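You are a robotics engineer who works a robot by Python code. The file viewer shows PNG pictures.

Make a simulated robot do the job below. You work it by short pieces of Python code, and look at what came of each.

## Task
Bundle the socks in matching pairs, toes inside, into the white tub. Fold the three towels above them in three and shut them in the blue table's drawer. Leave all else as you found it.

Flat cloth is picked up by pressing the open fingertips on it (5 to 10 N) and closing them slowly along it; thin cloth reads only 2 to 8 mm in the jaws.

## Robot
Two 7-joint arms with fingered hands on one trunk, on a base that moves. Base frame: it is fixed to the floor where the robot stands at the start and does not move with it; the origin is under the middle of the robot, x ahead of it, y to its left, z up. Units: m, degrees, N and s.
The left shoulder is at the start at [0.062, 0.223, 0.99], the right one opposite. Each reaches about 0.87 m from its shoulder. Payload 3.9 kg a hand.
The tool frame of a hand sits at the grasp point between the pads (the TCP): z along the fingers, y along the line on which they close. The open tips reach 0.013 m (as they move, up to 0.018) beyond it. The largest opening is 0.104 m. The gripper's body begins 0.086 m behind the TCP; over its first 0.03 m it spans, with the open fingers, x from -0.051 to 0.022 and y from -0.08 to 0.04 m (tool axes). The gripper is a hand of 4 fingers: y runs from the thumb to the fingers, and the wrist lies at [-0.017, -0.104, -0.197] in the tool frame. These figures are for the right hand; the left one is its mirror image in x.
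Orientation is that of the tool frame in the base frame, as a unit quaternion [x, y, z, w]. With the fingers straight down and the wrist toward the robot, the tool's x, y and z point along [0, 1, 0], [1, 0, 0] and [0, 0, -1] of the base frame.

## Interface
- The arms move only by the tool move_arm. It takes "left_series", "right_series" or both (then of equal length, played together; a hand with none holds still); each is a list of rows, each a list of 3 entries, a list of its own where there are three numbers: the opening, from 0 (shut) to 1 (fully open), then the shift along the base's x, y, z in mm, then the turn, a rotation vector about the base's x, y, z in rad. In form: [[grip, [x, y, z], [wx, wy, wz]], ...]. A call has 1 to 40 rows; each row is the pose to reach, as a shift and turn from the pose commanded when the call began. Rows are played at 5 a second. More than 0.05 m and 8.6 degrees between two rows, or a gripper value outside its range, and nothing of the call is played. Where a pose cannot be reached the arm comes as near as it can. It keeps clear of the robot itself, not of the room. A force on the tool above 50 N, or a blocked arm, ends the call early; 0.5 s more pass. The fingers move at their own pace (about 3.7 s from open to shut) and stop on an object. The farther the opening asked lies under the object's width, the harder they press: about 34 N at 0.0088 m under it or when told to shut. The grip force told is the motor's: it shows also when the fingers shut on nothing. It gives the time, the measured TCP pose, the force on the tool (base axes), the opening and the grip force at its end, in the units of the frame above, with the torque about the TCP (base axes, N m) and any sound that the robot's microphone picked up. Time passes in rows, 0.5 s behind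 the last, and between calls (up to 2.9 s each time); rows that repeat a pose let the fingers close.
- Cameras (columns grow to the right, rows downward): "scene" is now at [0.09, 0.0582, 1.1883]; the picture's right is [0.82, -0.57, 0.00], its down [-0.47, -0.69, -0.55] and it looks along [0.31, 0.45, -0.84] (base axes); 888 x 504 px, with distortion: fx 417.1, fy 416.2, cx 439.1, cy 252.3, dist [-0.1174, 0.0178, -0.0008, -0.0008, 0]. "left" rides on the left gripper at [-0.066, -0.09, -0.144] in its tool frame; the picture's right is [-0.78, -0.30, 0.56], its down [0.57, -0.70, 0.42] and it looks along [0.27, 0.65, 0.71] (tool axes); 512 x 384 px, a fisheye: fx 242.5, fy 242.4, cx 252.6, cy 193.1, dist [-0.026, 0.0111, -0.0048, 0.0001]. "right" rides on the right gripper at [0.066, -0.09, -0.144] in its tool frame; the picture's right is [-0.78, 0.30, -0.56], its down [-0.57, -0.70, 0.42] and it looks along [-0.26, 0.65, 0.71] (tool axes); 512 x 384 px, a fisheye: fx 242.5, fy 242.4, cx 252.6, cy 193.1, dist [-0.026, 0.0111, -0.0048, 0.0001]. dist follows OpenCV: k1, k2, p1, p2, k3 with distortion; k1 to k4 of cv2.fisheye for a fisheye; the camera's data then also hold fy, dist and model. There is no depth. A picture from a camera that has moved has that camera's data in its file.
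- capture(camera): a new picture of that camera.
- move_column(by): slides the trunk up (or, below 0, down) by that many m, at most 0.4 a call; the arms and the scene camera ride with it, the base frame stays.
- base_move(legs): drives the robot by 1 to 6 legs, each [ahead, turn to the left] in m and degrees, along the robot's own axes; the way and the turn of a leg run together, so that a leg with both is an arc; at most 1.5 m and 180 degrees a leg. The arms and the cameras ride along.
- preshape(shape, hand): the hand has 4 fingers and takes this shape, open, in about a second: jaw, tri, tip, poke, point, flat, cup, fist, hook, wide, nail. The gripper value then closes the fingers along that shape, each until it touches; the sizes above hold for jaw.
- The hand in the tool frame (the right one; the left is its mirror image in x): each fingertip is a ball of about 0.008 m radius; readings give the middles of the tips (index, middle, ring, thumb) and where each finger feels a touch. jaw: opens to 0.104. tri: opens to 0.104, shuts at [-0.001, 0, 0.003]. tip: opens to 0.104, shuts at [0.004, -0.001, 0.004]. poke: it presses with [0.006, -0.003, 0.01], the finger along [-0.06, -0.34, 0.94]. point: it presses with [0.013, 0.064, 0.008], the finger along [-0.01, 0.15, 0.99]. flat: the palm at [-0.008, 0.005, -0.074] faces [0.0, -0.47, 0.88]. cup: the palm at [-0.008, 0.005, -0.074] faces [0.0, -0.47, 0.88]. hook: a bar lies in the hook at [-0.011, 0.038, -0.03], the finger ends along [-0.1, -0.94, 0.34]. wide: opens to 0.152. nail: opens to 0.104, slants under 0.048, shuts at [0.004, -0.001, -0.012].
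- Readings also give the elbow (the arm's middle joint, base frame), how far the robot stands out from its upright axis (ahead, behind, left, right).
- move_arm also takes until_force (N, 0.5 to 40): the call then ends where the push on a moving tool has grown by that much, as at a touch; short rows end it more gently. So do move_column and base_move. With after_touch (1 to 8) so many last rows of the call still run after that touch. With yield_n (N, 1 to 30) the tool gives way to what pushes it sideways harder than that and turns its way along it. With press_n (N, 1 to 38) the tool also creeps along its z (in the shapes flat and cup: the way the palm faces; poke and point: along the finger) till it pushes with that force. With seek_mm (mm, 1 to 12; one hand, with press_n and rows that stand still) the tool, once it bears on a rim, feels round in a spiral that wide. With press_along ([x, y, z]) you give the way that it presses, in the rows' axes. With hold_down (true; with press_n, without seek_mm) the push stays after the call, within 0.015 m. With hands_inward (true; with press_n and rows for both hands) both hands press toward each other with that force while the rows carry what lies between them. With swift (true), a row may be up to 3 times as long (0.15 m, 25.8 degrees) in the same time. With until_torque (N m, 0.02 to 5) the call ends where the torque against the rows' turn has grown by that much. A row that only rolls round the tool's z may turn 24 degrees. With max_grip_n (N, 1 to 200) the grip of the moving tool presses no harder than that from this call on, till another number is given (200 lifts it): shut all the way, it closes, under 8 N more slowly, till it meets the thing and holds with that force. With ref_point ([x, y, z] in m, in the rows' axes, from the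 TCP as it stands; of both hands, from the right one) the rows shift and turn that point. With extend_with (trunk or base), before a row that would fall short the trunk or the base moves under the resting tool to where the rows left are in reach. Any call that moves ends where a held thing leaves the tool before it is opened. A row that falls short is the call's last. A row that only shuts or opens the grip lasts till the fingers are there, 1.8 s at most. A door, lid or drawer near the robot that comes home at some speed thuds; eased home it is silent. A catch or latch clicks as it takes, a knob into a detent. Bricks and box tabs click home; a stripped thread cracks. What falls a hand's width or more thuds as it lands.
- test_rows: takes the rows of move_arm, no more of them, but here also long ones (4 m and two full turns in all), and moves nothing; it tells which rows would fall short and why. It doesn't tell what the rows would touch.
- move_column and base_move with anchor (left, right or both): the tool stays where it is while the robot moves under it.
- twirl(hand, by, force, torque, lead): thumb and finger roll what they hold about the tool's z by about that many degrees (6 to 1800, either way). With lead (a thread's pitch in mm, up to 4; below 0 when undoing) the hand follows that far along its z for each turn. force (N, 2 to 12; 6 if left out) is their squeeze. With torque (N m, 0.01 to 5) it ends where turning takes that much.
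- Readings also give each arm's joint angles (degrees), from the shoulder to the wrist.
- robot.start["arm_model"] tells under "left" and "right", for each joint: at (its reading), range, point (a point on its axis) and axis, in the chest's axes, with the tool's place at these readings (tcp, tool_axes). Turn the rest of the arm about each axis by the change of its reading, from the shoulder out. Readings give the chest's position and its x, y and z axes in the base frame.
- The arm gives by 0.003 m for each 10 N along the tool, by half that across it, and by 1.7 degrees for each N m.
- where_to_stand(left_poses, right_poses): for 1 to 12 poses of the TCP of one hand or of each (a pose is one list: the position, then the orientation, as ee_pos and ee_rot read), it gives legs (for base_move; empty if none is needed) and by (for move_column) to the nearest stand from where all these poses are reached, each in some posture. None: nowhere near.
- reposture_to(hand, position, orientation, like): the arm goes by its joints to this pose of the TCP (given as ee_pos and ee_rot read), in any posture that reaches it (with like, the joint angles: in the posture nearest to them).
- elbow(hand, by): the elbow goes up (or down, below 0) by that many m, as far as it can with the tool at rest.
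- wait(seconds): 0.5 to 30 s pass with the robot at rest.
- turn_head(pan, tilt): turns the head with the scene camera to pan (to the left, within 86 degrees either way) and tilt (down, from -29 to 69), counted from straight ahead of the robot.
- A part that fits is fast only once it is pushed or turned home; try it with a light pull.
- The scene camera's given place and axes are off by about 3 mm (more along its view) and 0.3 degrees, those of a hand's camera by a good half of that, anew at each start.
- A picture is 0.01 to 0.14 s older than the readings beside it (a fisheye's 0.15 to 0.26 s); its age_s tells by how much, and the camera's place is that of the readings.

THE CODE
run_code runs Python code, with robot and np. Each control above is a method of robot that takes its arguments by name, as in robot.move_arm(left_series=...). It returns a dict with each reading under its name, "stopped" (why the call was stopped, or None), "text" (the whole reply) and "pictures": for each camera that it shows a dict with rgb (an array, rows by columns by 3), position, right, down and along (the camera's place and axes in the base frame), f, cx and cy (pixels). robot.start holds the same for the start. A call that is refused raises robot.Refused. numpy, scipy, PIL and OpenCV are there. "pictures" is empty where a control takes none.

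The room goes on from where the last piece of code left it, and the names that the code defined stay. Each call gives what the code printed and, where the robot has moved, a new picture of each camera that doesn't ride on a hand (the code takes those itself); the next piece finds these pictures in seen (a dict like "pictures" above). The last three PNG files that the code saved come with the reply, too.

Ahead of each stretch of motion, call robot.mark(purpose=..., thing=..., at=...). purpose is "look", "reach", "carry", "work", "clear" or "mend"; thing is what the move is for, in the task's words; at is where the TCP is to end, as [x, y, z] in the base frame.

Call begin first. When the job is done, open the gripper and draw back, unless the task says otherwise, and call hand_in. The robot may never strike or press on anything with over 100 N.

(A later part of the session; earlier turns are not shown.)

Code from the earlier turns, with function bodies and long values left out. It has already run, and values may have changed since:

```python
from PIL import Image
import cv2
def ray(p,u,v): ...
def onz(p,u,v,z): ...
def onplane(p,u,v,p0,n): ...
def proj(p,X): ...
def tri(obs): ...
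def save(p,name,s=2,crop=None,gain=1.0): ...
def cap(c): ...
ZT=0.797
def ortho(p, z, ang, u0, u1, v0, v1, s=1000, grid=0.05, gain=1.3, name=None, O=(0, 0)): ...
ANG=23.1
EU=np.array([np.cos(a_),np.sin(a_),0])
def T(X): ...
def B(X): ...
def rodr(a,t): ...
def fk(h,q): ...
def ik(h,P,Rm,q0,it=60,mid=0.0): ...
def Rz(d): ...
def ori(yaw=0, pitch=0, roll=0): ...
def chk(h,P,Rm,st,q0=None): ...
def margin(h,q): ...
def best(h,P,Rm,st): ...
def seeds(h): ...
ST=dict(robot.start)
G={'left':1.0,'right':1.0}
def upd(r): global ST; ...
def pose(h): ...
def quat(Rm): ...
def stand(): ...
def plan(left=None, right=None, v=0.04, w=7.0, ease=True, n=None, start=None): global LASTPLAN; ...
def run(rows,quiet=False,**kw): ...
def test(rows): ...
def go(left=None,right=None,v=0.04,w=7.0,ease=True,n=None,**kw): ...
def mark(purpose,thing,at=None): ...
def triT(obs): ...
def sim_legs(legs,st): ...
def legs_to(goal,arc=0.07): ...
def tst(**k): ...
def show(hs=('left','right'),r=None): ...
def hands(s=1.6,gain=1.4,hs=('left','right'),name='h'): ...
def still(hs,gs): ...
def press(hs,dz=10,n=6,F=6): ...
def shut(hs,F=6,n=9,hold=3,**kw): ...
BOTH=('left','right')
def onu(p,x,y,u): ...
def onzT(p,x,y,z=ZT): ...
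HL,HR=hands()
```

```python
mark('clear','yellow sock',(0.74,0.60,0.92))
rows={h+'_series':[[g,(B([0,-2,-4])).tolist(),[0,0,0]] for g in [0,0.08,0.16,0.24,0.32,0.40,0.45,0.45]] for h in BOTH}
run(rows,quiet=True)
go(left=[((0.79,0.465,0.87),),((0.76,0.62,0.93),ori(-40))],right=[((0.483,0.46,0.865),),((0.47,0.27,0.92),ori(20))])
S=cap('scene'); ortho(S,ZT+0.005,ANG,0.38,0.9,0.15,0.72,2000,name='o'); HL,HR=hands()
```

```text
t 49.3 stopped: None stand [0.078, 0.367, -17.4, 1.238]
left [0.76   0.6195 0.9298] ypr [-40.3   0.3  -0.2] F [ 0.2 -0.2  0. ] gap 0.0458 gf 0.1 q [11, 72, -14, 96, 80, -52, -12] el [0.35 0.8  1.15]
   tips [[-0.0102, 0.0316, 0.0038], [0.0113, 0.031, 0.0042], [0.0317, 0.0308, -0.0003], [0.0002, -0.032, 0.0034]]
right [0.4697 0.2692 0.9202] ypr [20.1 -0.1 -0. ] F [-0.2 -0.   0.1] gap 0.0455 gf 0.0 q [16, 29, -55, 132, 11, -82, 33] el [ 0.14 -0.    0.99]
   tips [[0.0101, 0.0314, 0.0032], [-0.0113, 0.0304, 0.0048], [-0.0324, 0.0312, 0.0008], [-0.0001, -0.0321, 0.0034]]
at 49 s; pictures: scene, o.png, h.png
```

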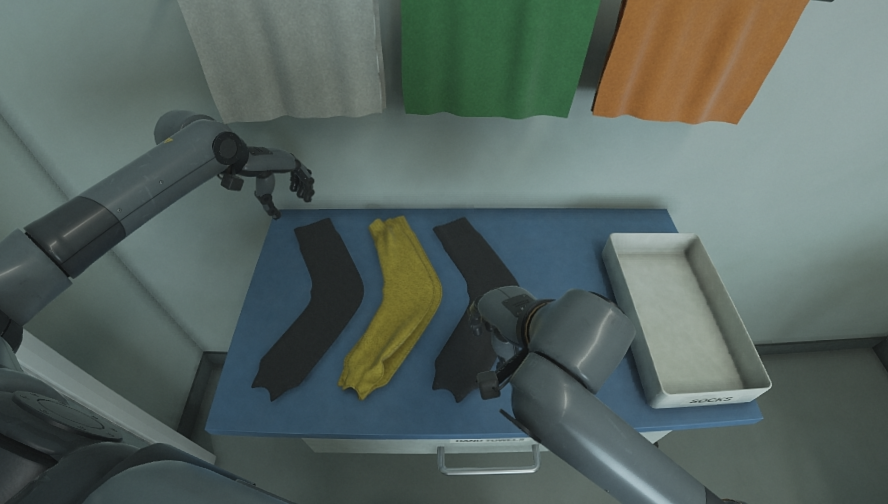

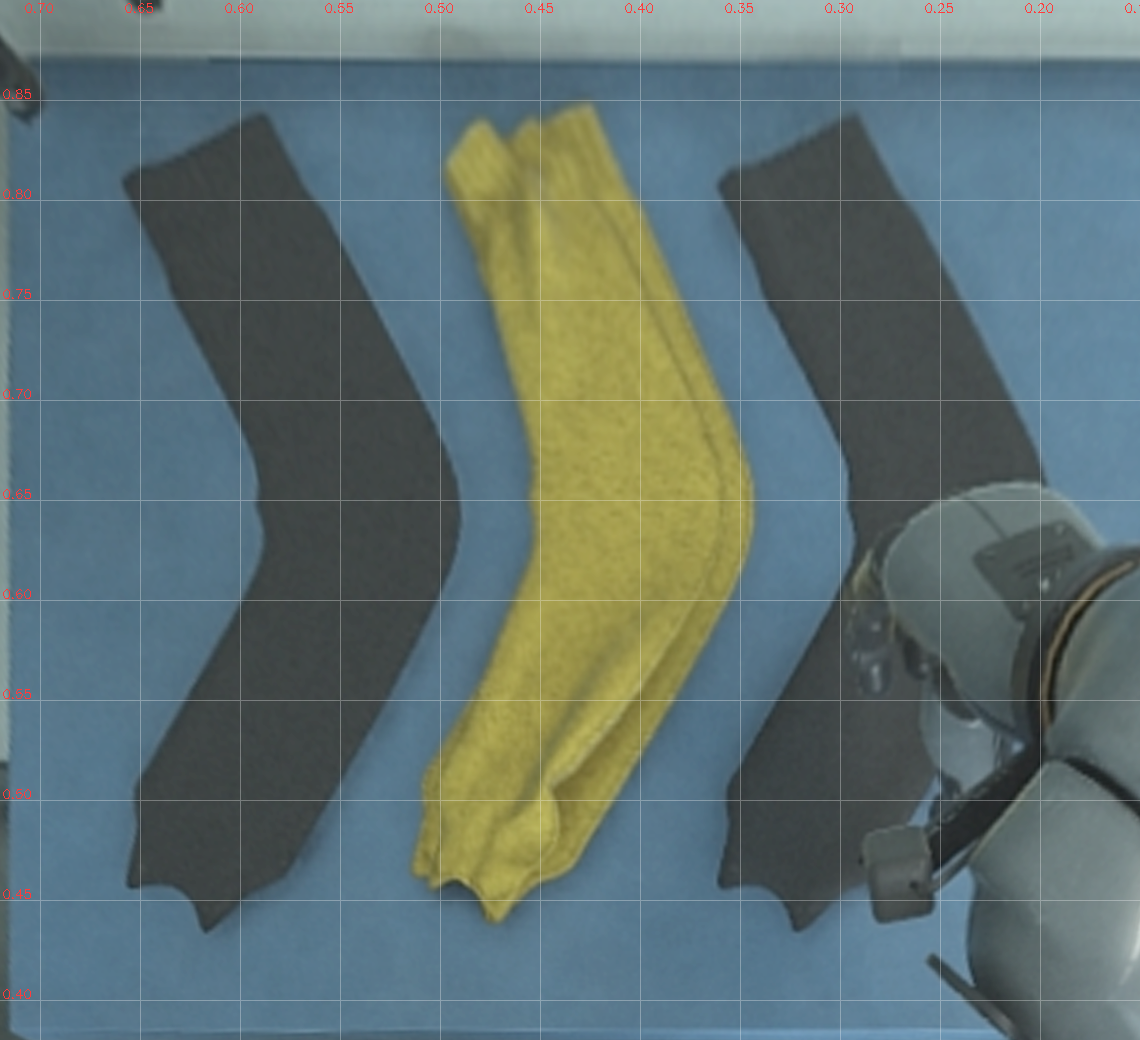

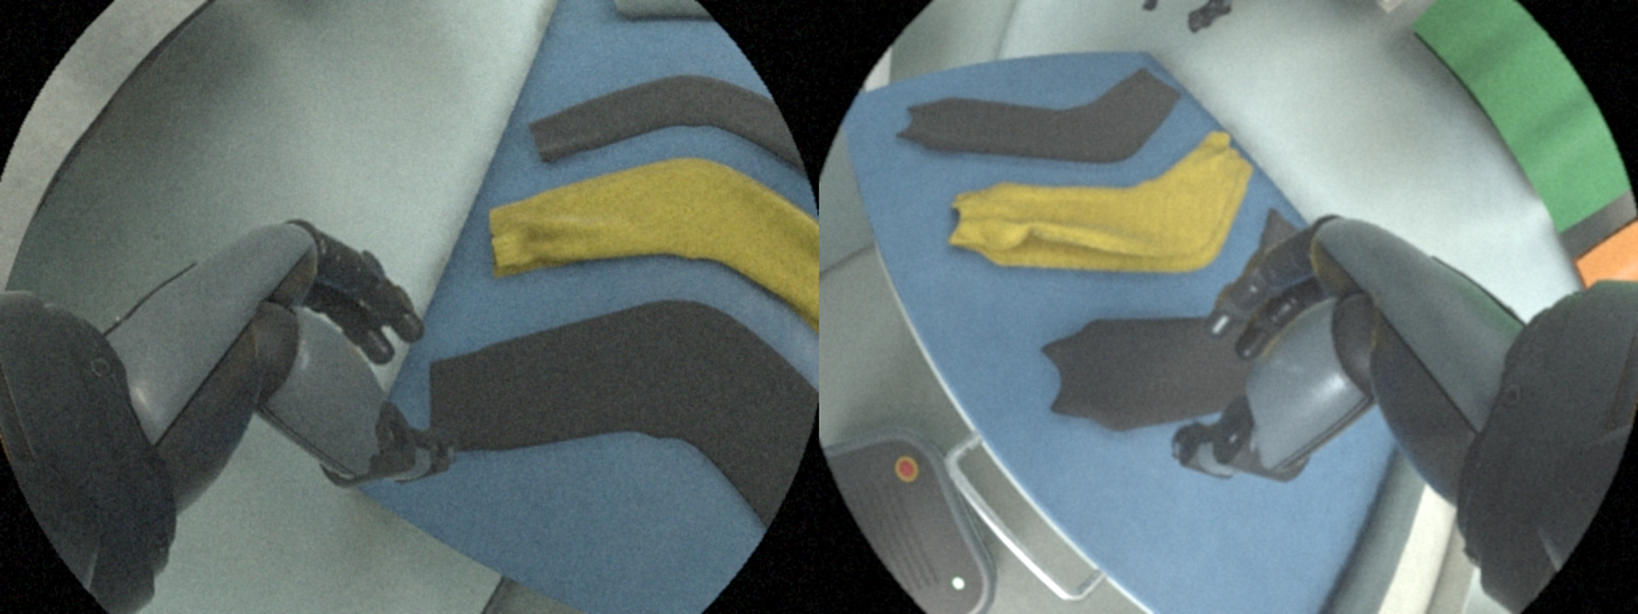

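```python
def dirv(d): return np.array([np.cos(np.radians(d)),np.sin(np.radians(d)),0])
for h in BOTH:
    for P,o in [((0.478,0.468,0.812),ori(-27)),((0.53,0.44,0.88),ori(-27,-15)),((0.60,0.41,0.825),ori(-27,-40)),((0.72,0.42,0.84),ori(20,-30))]:
        print(h,P,best(h,P,o,stand()))
    tst(**{h:[((0.478,0.468,0.87),ori(-27)),((0.478,0.468,0.812),),((0.53,0.44,0.88),ori(-27,-15)),((0.60,0.41,0.825),ori(-27,-40)),((0.56,0.43,0.87),ori(-27)),((0.56,0.43,0.82),),((0.64,0.4,0.9),ori(0,-15)),((0.72,0.42,0.84),ori(20,-30))]})
```

```text
left (0.478, 0.468, 0.812) (np.float64(17.9), array([-13.,  75., -49., 135., -10., -47.,  75.]), array([0.27, 0.83, 1.14]))
left (0.53, 0.44, 0.88) (np.float64(17.8), array([ -3.,  47., -27., 135.,  27., -85.,  37.]), array([0.28, 0.75, 1.03]))
left (0.6, 0.41, 0.825) (np.float64(37.0), array([ 47.,  56., -67., 101.,  69., -78.,  44.]), array([0.46, 0.69, 1.14]))
left (0.72, 0.42, 0.84) (np.float64(38.0), array([ 47.,  52., -59.,  85.,  62., -77.,  79.]), array([0.47, 0.67, 1.13]))
35 ['every row is in reach']
right (0.478, 0.468, 0.812) (np.float64(14.8), array([ 45.,  -8., -92.,  83.,   9., -99., 113.]), array([0.29, 0.16, 1.03]))
right (0.53, 0.44, 0.88) (np.float64(24.9), array([ 71.,   4., -86.,  91.,  47., -90., 114.]), array([0.37, 0.12, 1.14]))
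right (0.6, 0.41, 0.825) (np.float64(15.8), array([ 71.,  -7., -79.,  49.,  74., -77.,  79.]), array([0.36, 0.17, 1.14]))
right (0.72, 0.42, 0.84) (np.float64(-69.4), array([ 82., -21., -89.,  17.,  90., -63.,  19.]), array([0.35, 0.25, 1.17]))
30 ['right hand would fall short: row 28, 29, 30 (row 28: the arm is stretched; short by 0.021 m and 4.0 degrees; no clear posture reaches the last pose from here; it does with the base 0.2 m ahead and 0.0 to the left; with extend_with the robot looks for a place from which the rows are in reach)']
at 49 s; pictures: scene
```

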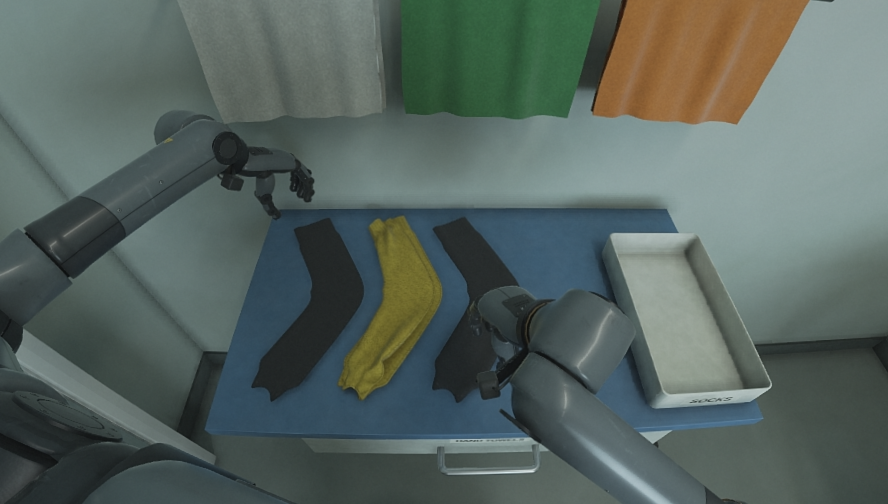

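```python
def shut(hs,F=6,n=8,hold=2,shift=None,**kw):
    rows={}
    for h in hs:
        s=np.zeros(3) if shift is None else np.array(shift[h] if isinstance(shift,dict) else shift)*1000
        rows[h+'_series']=[[float(G[h]*(1-f)),B(s*f).tolist(),[0,0,0]] for f in list(np.linspace(0,1,n+1)[1:])+[1]*hold]
    return run(rows,press_n=F,press_along=[0,0,-1],**kw)
mark('reach','yellow socks, toes',(0.481,0.466,0.815))
go(left=[((0.53,0.49,0.885),ori(-27),0.38),((0.481,0.466,0.832),ori(-27),0.36)])
press(['left'],12,5,7)
shut(['left'],7,shift=0.012*dirv(-27))
HL,HR=hands()
```

```text
t 51.9 stopped: None stand [0.078, 0.367, -17.4, 1.238]
left [0.4805 0.4657 0.8321] ypr [-26.8  -0.2  -0. ] F [ 0.1 -0.   0.3] gap 0.0385 gf 0.0 q [-28, 54, -30, 138, -1, -54, 46] el [0.18 0.8  1.07]
   tips [[-0.0092, 0.0268, 0.0043], [0.011, 0.0267, 0.0049], [0.0326, 0.0271, 0.001], [0.0007, -0.0283, 0.0028]]
t 53.1 stopped: None stand [0.078, 0.367, -17.4, 1.238]
left [0.4816 0.4657 0.8153] ypr [-26.9   0.4  -0.1] F [-0.3  0.7  7.2] gap 0.0385 gf 0.1 q [-28, 52, -31, 135, -3, -52, 46] el [0.18 0.79 1.07]
   tips [[-0.0093, 0.0262, 0.0042], [0.0106, 0.0263, 0.003], [0.0326, 0.0271, 0.001], [0.0007, -0.0283, 0.0028]]
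  | left_mean force: [-0.21, 0.61, 6.35]
  | right_mean force: [0.01, -0.23, 0.21]
t 55.3 stopped: None stand [0.078, 0.367, -17.4, 1.238]
left [0.4916 0.4598 0.8153] ypr [-26.7   0.2  -0.2] F [-1.5  0.6  7.3] gap 0.0094 gf 33.9 q [-25, 51, -32, 134, -1, -53, 45] el [0.19 0.79 1.06]
   tips [[-0.0082, 0.0144, 0.0042], [0.0112, 0.0112, 0.0032], [0.0301, 0.0077, 0.0018], [-0.0012, -0.0037, -0.0012]]
  | left_mean force: [-1.53, 0.08, 7.85]
  | right_mean force: [0.0, -0.14, 0.35]
at 55 s; pictures: scene, h.png
```

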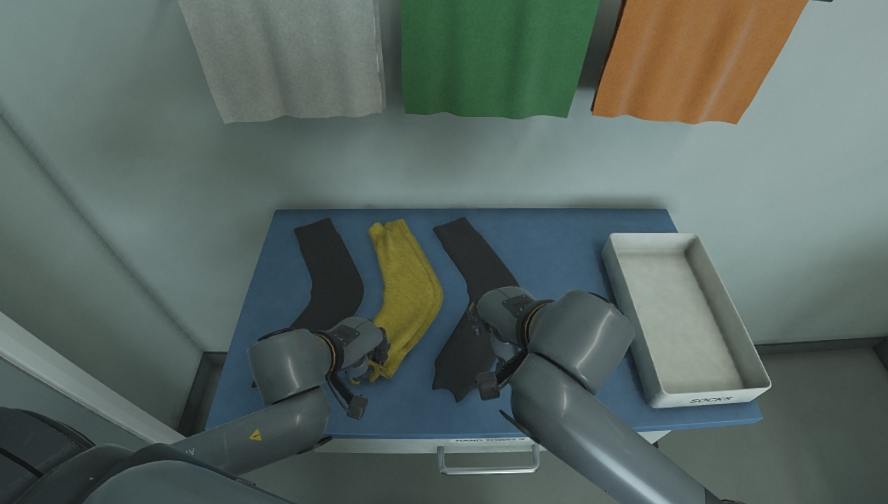

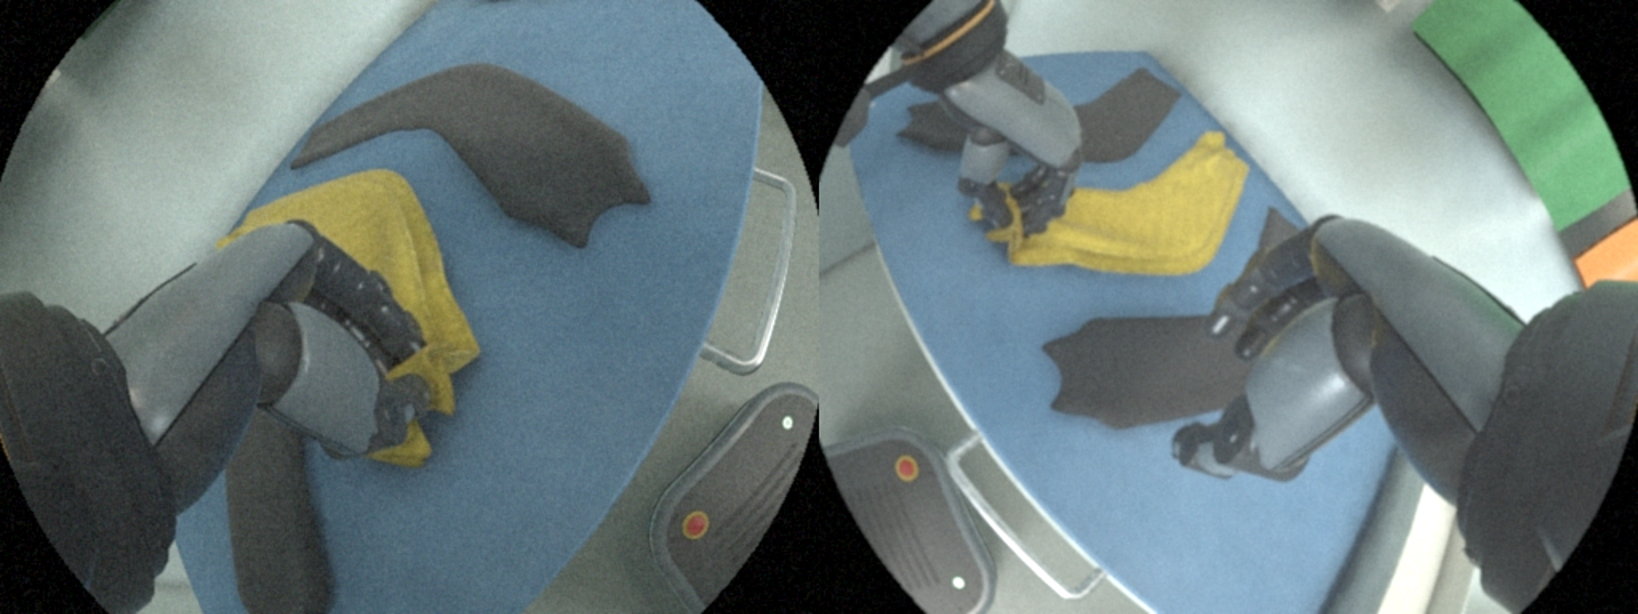

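```python
mark('work','yellow socks, toes',(0.60,0.41,0.83))
p0=pose('left')[0]; d=dirv(-27)
go(left=[(p0+0.008*d+[0,0,0.035],ori(-27,-5)),(p0+0.04*d+[0,0,0.065],ori(-27,-15))],v=0.015,w=5)
HL,HR=hands()
```

```text
t 57.4 stopped: None stand [0.078, 0.367, -17.4, 1.238]
left [0.5272 0.4425 0.8767] ypr [-27.2 -15.2   0.2] F [0.1 0.3 0.1] gap 0.0047 gf 33.4 q [-2, 53, -29, 136, 29, -82, 42] el [0.29 0.77 1.05]
   tips [[-0.0082, 0.0144, 0.0042], [0.0103, 0.0121, 0.0037], [0.0295, 0.0049, 0.0009], [-0.0004, -0.0024, 0.0006]]
at 57 s; pictures: scene, h.png
```

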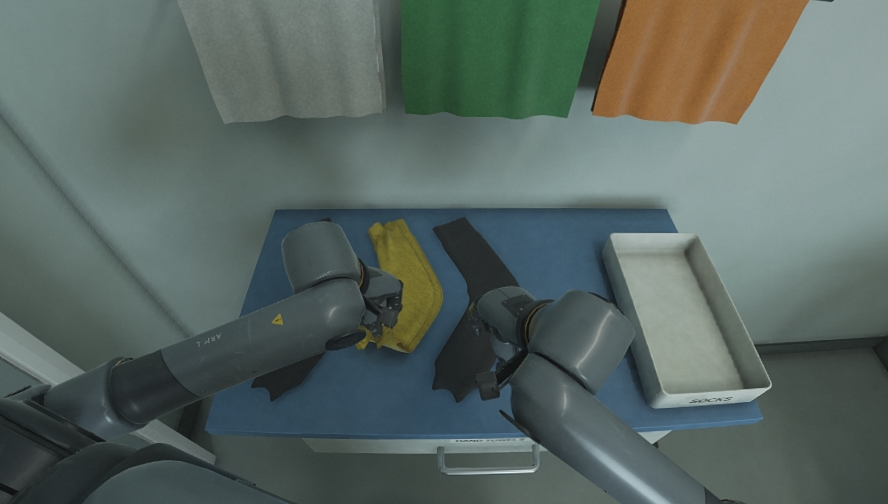

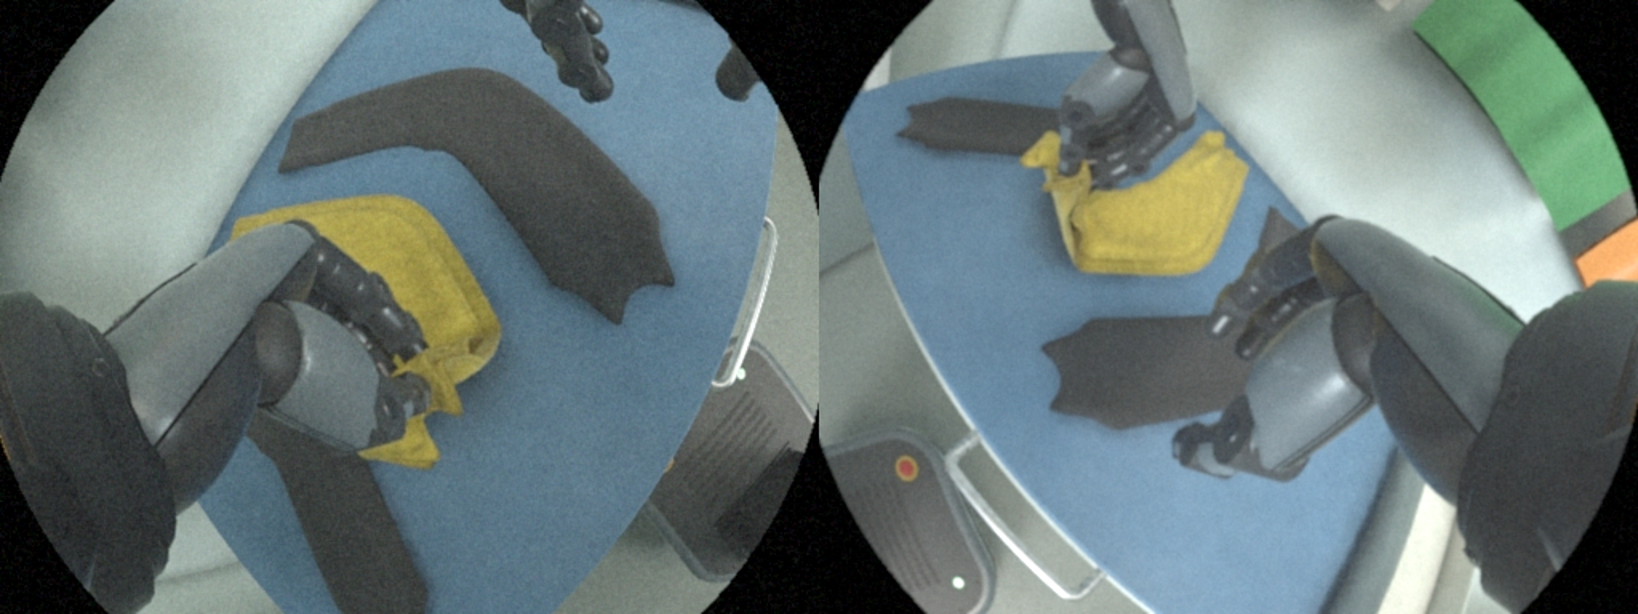

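```python
go(left=[(p0+0.085*d+[0,0,0.052],ori(-27,-27)),(p0+0.118*d+[0,0,0.018],ori(-27,-35))],v=0.015,w=5)
HLa,HRa=hands(name='ha')
mark('clear','yellow socks, toes',(0.57,0.43,0.89))
p1=pose('left')[0]
go(left=[(p1+[0,0,0.006],None,0.3)],n=7,ease=False,quiet=True)
go(left=[(p1+0.012*d+[0,0,0.04],ori(-27,-28),0.36),(p1-0.02*d+[0,0.01,0.075],ori(-27,-5),0.40)],v=0.025)
HL,HR=hands()
```

```text
t 59.7 stopped: None stand [0.078, 0.367, -17.4, 1.238]
left [0.597  0.4061 0.8334] ypr [-26.7 -35.3   0. ] F [-0.2  0.3  0.1] gap 0.0031 gf 33.9 q [24, 40, -38, 103, 46, -94, 35] el [0.4  0.67 1.04]
   tips [[-0.008, 0.0132, 0.005], [0.0116, 0.0099, 0.004], [0.031, 0.0038, -0.0007], [-0.0001, -0.0038, 0.0006]]
t 64.7 stopped: None stand [0.078, 0.367, -17.4, 1.239]
left [0.5787 0.4259 0.9089] ypr [-27.3  -5.1   0.1] F [-0.1  0.1  0. ] gap 0.0398 gf 0.1 q [1, 53, -27, 134, 26, -76, 41] el [0.31 0.76 1.05]
   tips [[-0.0082, 0.0284, 0.0041], [0.0115, 0.0281, 0.0042], [0.032, 0.0281, 0.0009], [-0.0002, -0.0286, 0.0025]]
at 65 s; pictures: scene, ha.png, h.png
```

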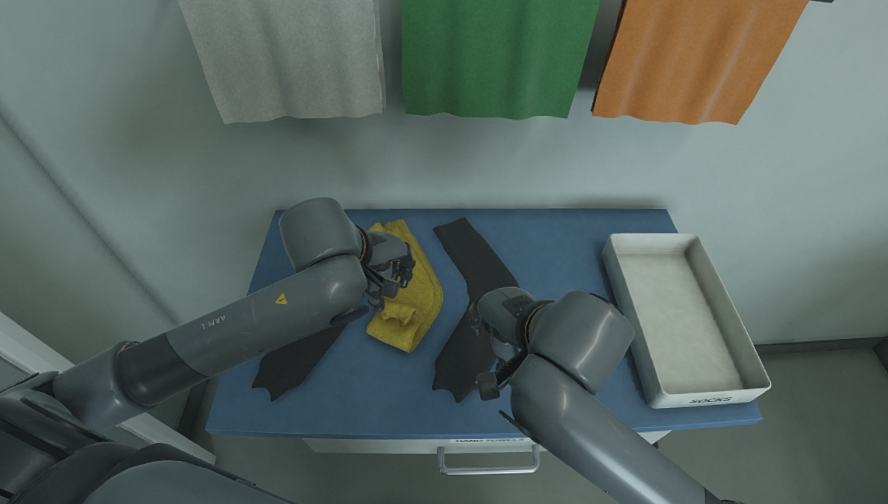

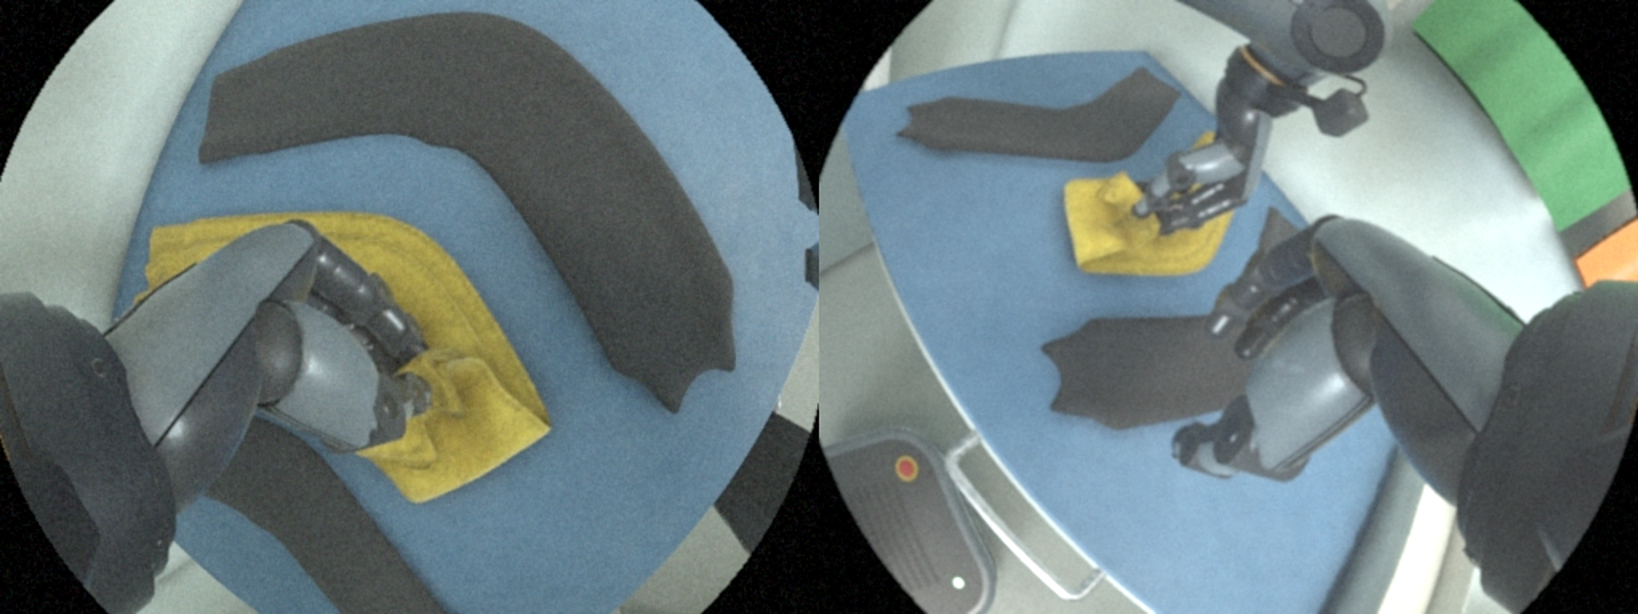

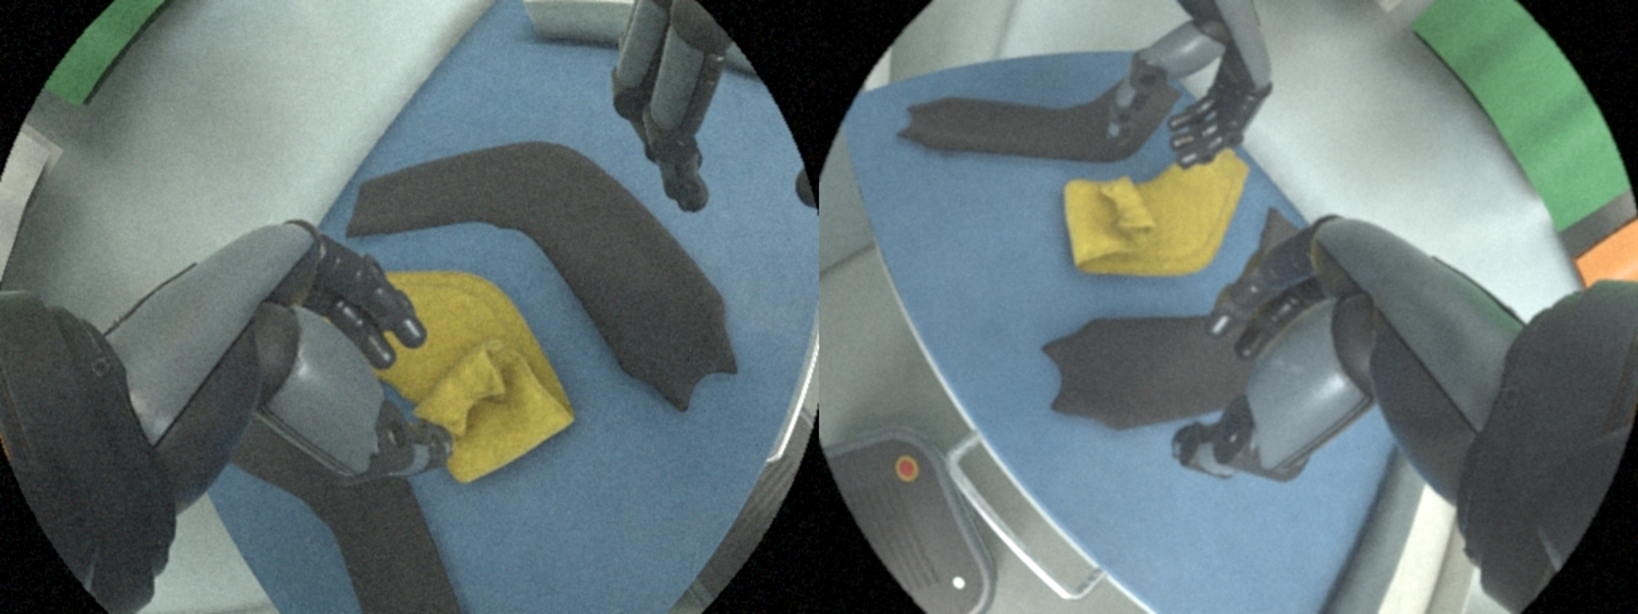

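```python
S=cap('scene')
a=ortho(S,ZT+0.012,ANG,0.48,0.88,0.3,0.55,2400,grid=0.025);b=ortho(HL,ZT+0.012,ANG,0.48,0.88,0.3,0.55,2400,grid=0.025);c=ortho(HR,ZT+0.012,ANG,0.48,0.88,0.3,0.55,2400,grid=0.025)
Image.fromarray(np.hstack([a,b,c])).save('o.png')
print(triT([(HL,573/1.6,418/1.6),(HR,(1079-819)/1.6,266/1.6),(S,410,351)]))
```

```text
(array([0.528, 0.398, 0.79 ]), [0.0013, 0.0017, 0.0027])
at 65 s; pictures: o.png
```

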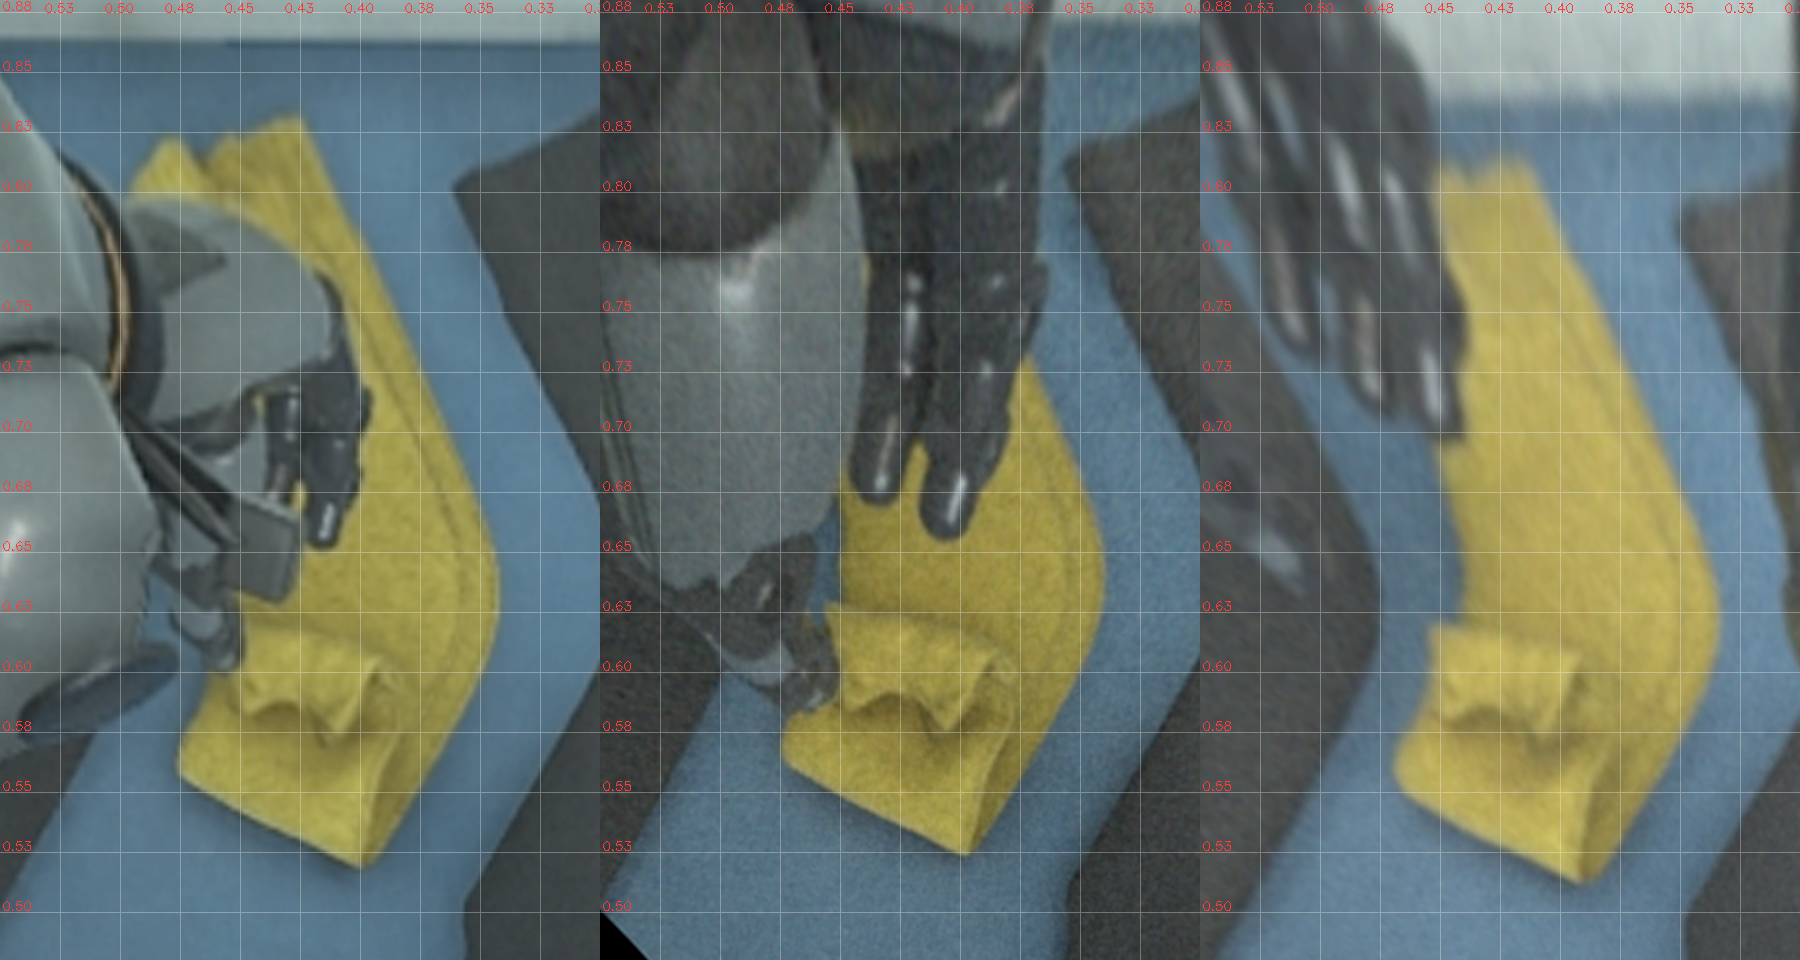

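```python
mark('reach','yellow socks, fold',(0.552,0.428,0.815))
go(left=[((0.549,0.43,0.865),ori(-27,5),0.31),((0.552,0.428,0.835),ori(-27,8),0.31)],v=0.025)
press(['left'],14,5,7)
shut(['left'],7,n=7,shift=0.008*d)
p0=pose('left')[0]
mark('work','yellow socks, fold',(0.71,0.425,0.835))
go(left=[(p0+0.008*d+[0,0,0.035],ori(-27,3)),((0.60,0.412,0.885),ori(-12,-10))],v=0.015,w=5)
HL,HR=hands()
```

```text
t 66.3 stopped: None stand [0.078, 0.367, -17.4, 1.239]
left [0.5514 0.4282 0.8339] ypr [-26.7   8.    0. ] F [ 0.1 -0.1 -0.1] gap 0.0307 gf 0.0 q [-17, 46, -32, 129, -4, -50, 46] el [0.22 0.76 1.03]
   tips [[-0.0093, 0.0242, 0.0043], [0.0115, 0.0244, 0.0047], [0.0311, 0.0239, 0.0], [0.0003, -0.0253, 0.0024]]
t 67.6 stopped: None stand [0.078, 0.367, -17.4, 1.239]
left [0.5524 0.4269 0.818 ] ypr [-26.6   8.7  -0.1] F [0.3 0.9 7.4] gap 0.0322 gf 0.1 q [-17, 45, -33, 126, -6, -48, 46] el [0.21 0.76 1.03]
   tips [[-0.0093, 0.0242, 0.0043], [0.0115, 0.0244, 0.0047], [0.0311, 0.0239, 0.0], [0.0003, -0.0253, 0.0024]]
  | left_mean force: [-0.16, 1.01, 7.62]
  | right_mean force: [0.0, -0.08, 0.26]
t 69.9 stopped: None stand [0.078, 0.367, -17.4, 1.239]
left [0.5587 0.4232 0.8197] ypr [-26.7   8.5   0. ] F [-0.5  0.1  7.8] gap 0.0062 gf 34.3 q [-16, 44, -33, 125, -5, -48, 46] el [0.22 0.76 1.02]
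   tips [[-0.0076, 0.0119, 0.0045], [0.0108, 0.0095, 0.0021], [0.0297, 0.0075, 0.0009], [-0.0005, -0.0011, -0.0009]]
  | left_mean force: [-0.87, -0.16, 8.06]
  | right_mean force: [-0.03, -0.09, 0.25]
t 72.3 stopped: None stand [0.078, 0.367, -17.4, 1.239]
left [0.5999 0.4125 0.8806] ypr [-12.  -10.4  -0.2] F [-0.1  0.2  0. ] gap 0.0 gf 33.9 q [7, 41, -30, 124, 19, -86, 50] el [0.32 0.71 1.02]
   tips [[-0.0071, 0.0084, 0.0037], [0.011, 0.0076, 0.0031], [0.03, 0.0034, 0.0012], [0.0015, 0.0031, -0.001]]
at 72 s; pictures: scene, h.png
```

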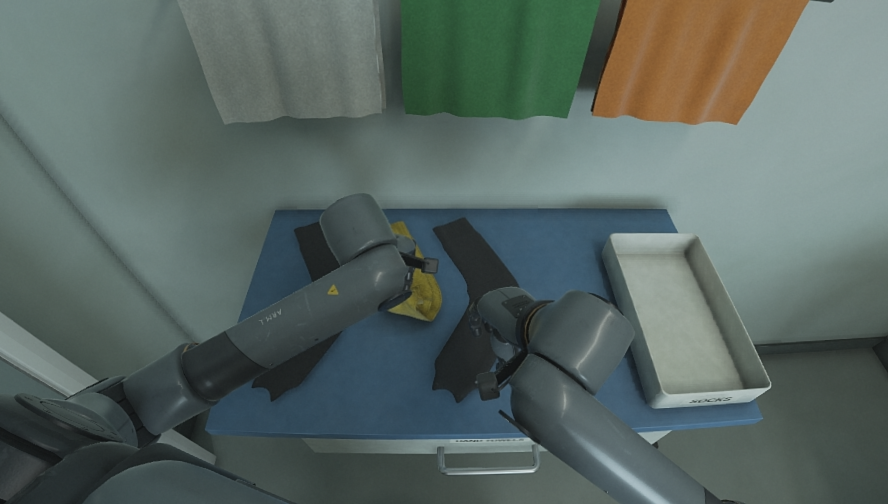

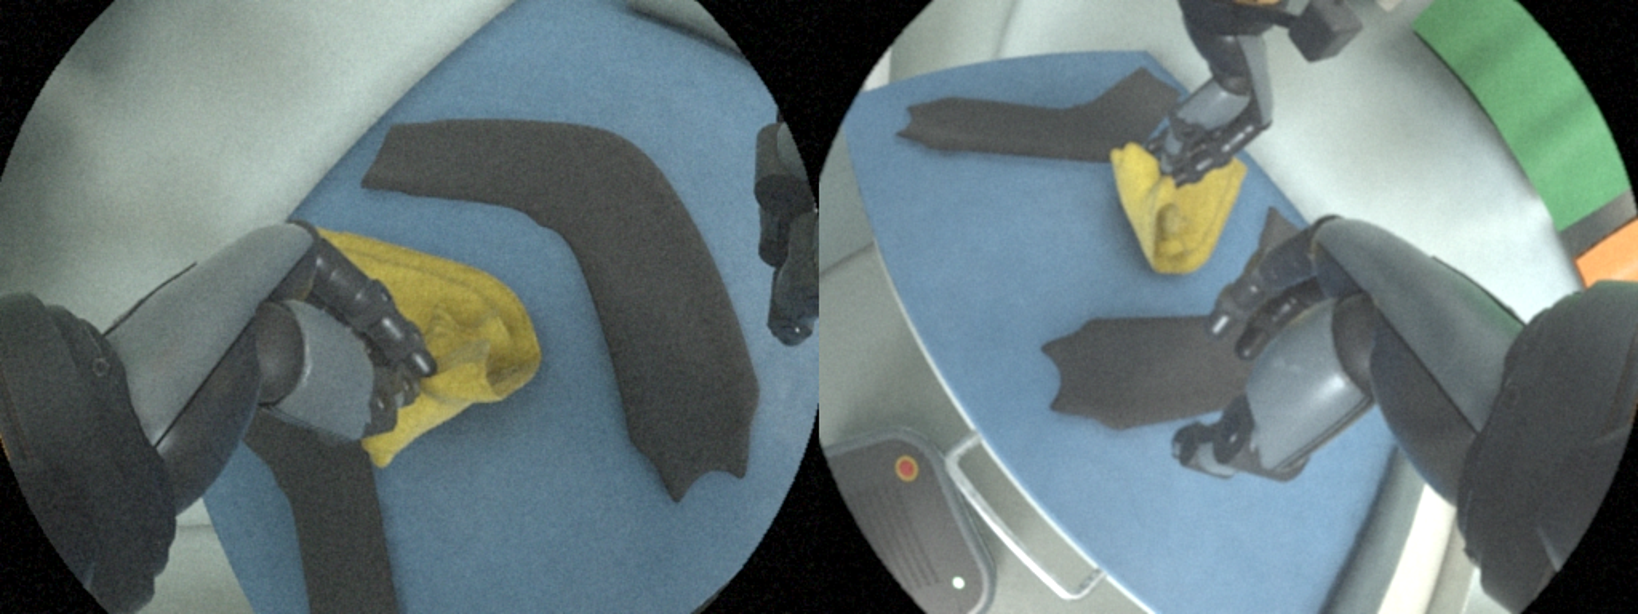

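```python
go(left=[((0.655,0.412,0.875),ori(5,-20)),((0.70,0.425,0.838),ori(20,-30))],v=0.015,w=5)
HLa,HRa=hands(name='ha')
```

```text
t 74.7 stopped: stopped in row 10 (left hand): the held thing left the tool; the commanded pose is now the measured one stand [0.078, 0.367, -17.4, 1.239]
left [0.6986 0.4249 0.8388] ypr [ 19.1 -30.   -0.1] F [ 0.2 -0.2  0.1] gap 0.0 gf 33.9 q [27, 29, -23, 86, 31, -96, 62] el [0.4  0.62 1.02]
   tips [[-0.0071, -0.0005, 0.0013], [0.0114, 0.0096, 0.0038], [0.0301, 0.0024, 0.0012], [0.0031, 0.0062, -0.002]]
  | stopped in row 10 (left hand): the held thing left the tool; the commanded pose is now the measured one
at 75 s; pictures: scene, ha.png
```

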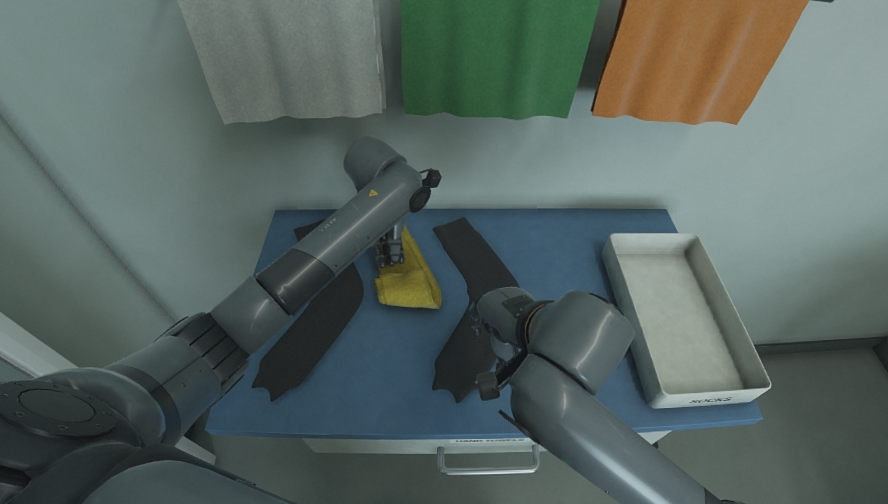

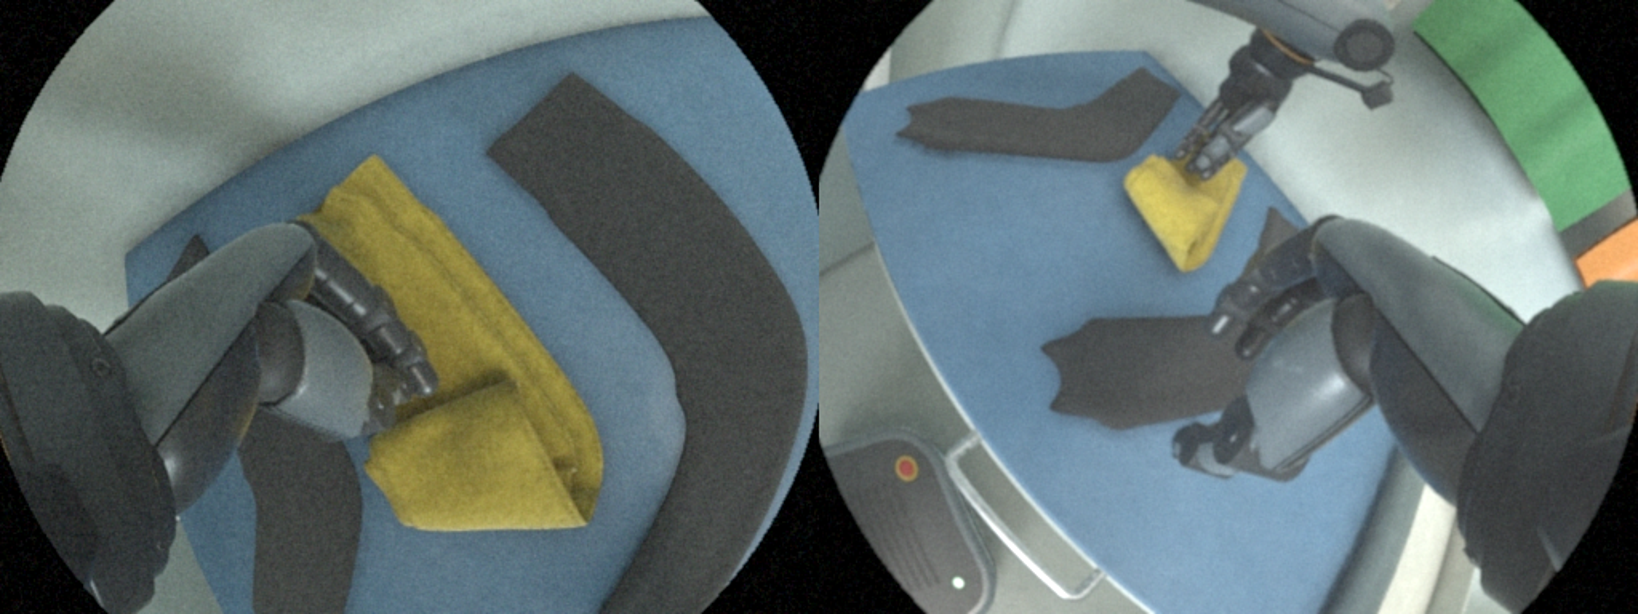

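```python
mark('reach','yellow socks, cuffs',(0.80,0.455,0.815))
go(left=[((0.72,0.44,0.875),ori(20,-18),0.2),((0.785,0.47,0.875),ori(20,0),0.36)],v=0.02,w=5)
HL,HR=hands()
S=cap('scene')
def tri3(ps,z,u0,u1,v0,v1,s=2400,name='o',grid=0.025):
    Image.fromarray(np.hstack([ortho(p,z,ANG,u0,u1,v0,v1,s,grid=grid) for p in ps])).save(name+'.png')
def ortho(p,z,ang,u0,u1,v0,v1,s=1000,grid=0.05,gain=1.3,name=None,O=(0,0)):
    a=np.radians(ang); eu=np.array([np.cos(a),np.sin(a),0]); ev=np.array([-np.sin(a),np.cos(a),0])
    H=int((u1-u0)*s); W=int((v1-v0)*s)
    uu,vv=np.meshgrid(u1-np.arange(H)/s,v1-np.arange(W)/s,indexing='ij')
    X=uu[...,None]*eu+vv[...,None]*ev+np.array([O[0],O[1],z])
    px=proj(p,X.reshape(-1,3)).reshape(H,W,2).astype(np.float32)
    im=cv2.remap(p['rgb'],px[...,0],px[...,1],cv2.INTER_CUBIC)
    im=(255*np.clip(im/255.*gain,0,1)**0.8).astype(np.uint8).copy()
    if grid:
        ov=im.copy(); us=np.arange(np.ceil(u0/grid)*grid,u1,grid); vs=np.arange(np.ceil(v0/grid)*grid,v1,grid)
        for k in us: y=int(round((u1-k)*s)); cv2.line(ov,(0,y),(W,y),(255,255,255),1)
        for k in vs: x=int(round((v1-k)*s)); cv2.line(ov,(x,0),(x,H),(255,255,255),1)
        im=cv2.addWeighted(ov,0.25,im,0.75,0)
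        for k in us:
            if abs(k/0.05-round(k/0.05))<0.01: cv2.putText(im,'%.2f'%k,(2,int(round((u1-k)*s))-2),0,0.45,(255,60,60),1)
        for k in vs:
            if abs(k/0.05-round(k/0.05))<0.01: cv2.putText(im,'%.2f'%k,(int(round((v1-k)*s))-16,12),0,0.45,(255,60,60),1)
    if name: Image.fromarray(im).save(name+'.png')
    return im
tri3([S,HL],ZT+0.008,0.56,0.88,0.3,0.55,2600)
```

```text
t 77.2 stopped: None stand [0.078, 0.367, -17.4, 1.239]
left [0.7853 0.4701 0.8754] ypr [19.9 -0.   0. ] F [ 0.1 -0.3  0.2] gap 0.0377 gf 0.0 q [25, 35, -29, 89, 9, -80, 69] el [0.4  0.65 1.03]
   tips [[-0.0092, 0.0264, 0.004], [0.0114, 0.0276, 0.0038], [0.0321, 0.0258, 0.0019], [-0.0001, -0.0276, 0.0028]]
at 77 s; pictures: scene, h.png, o.png
```

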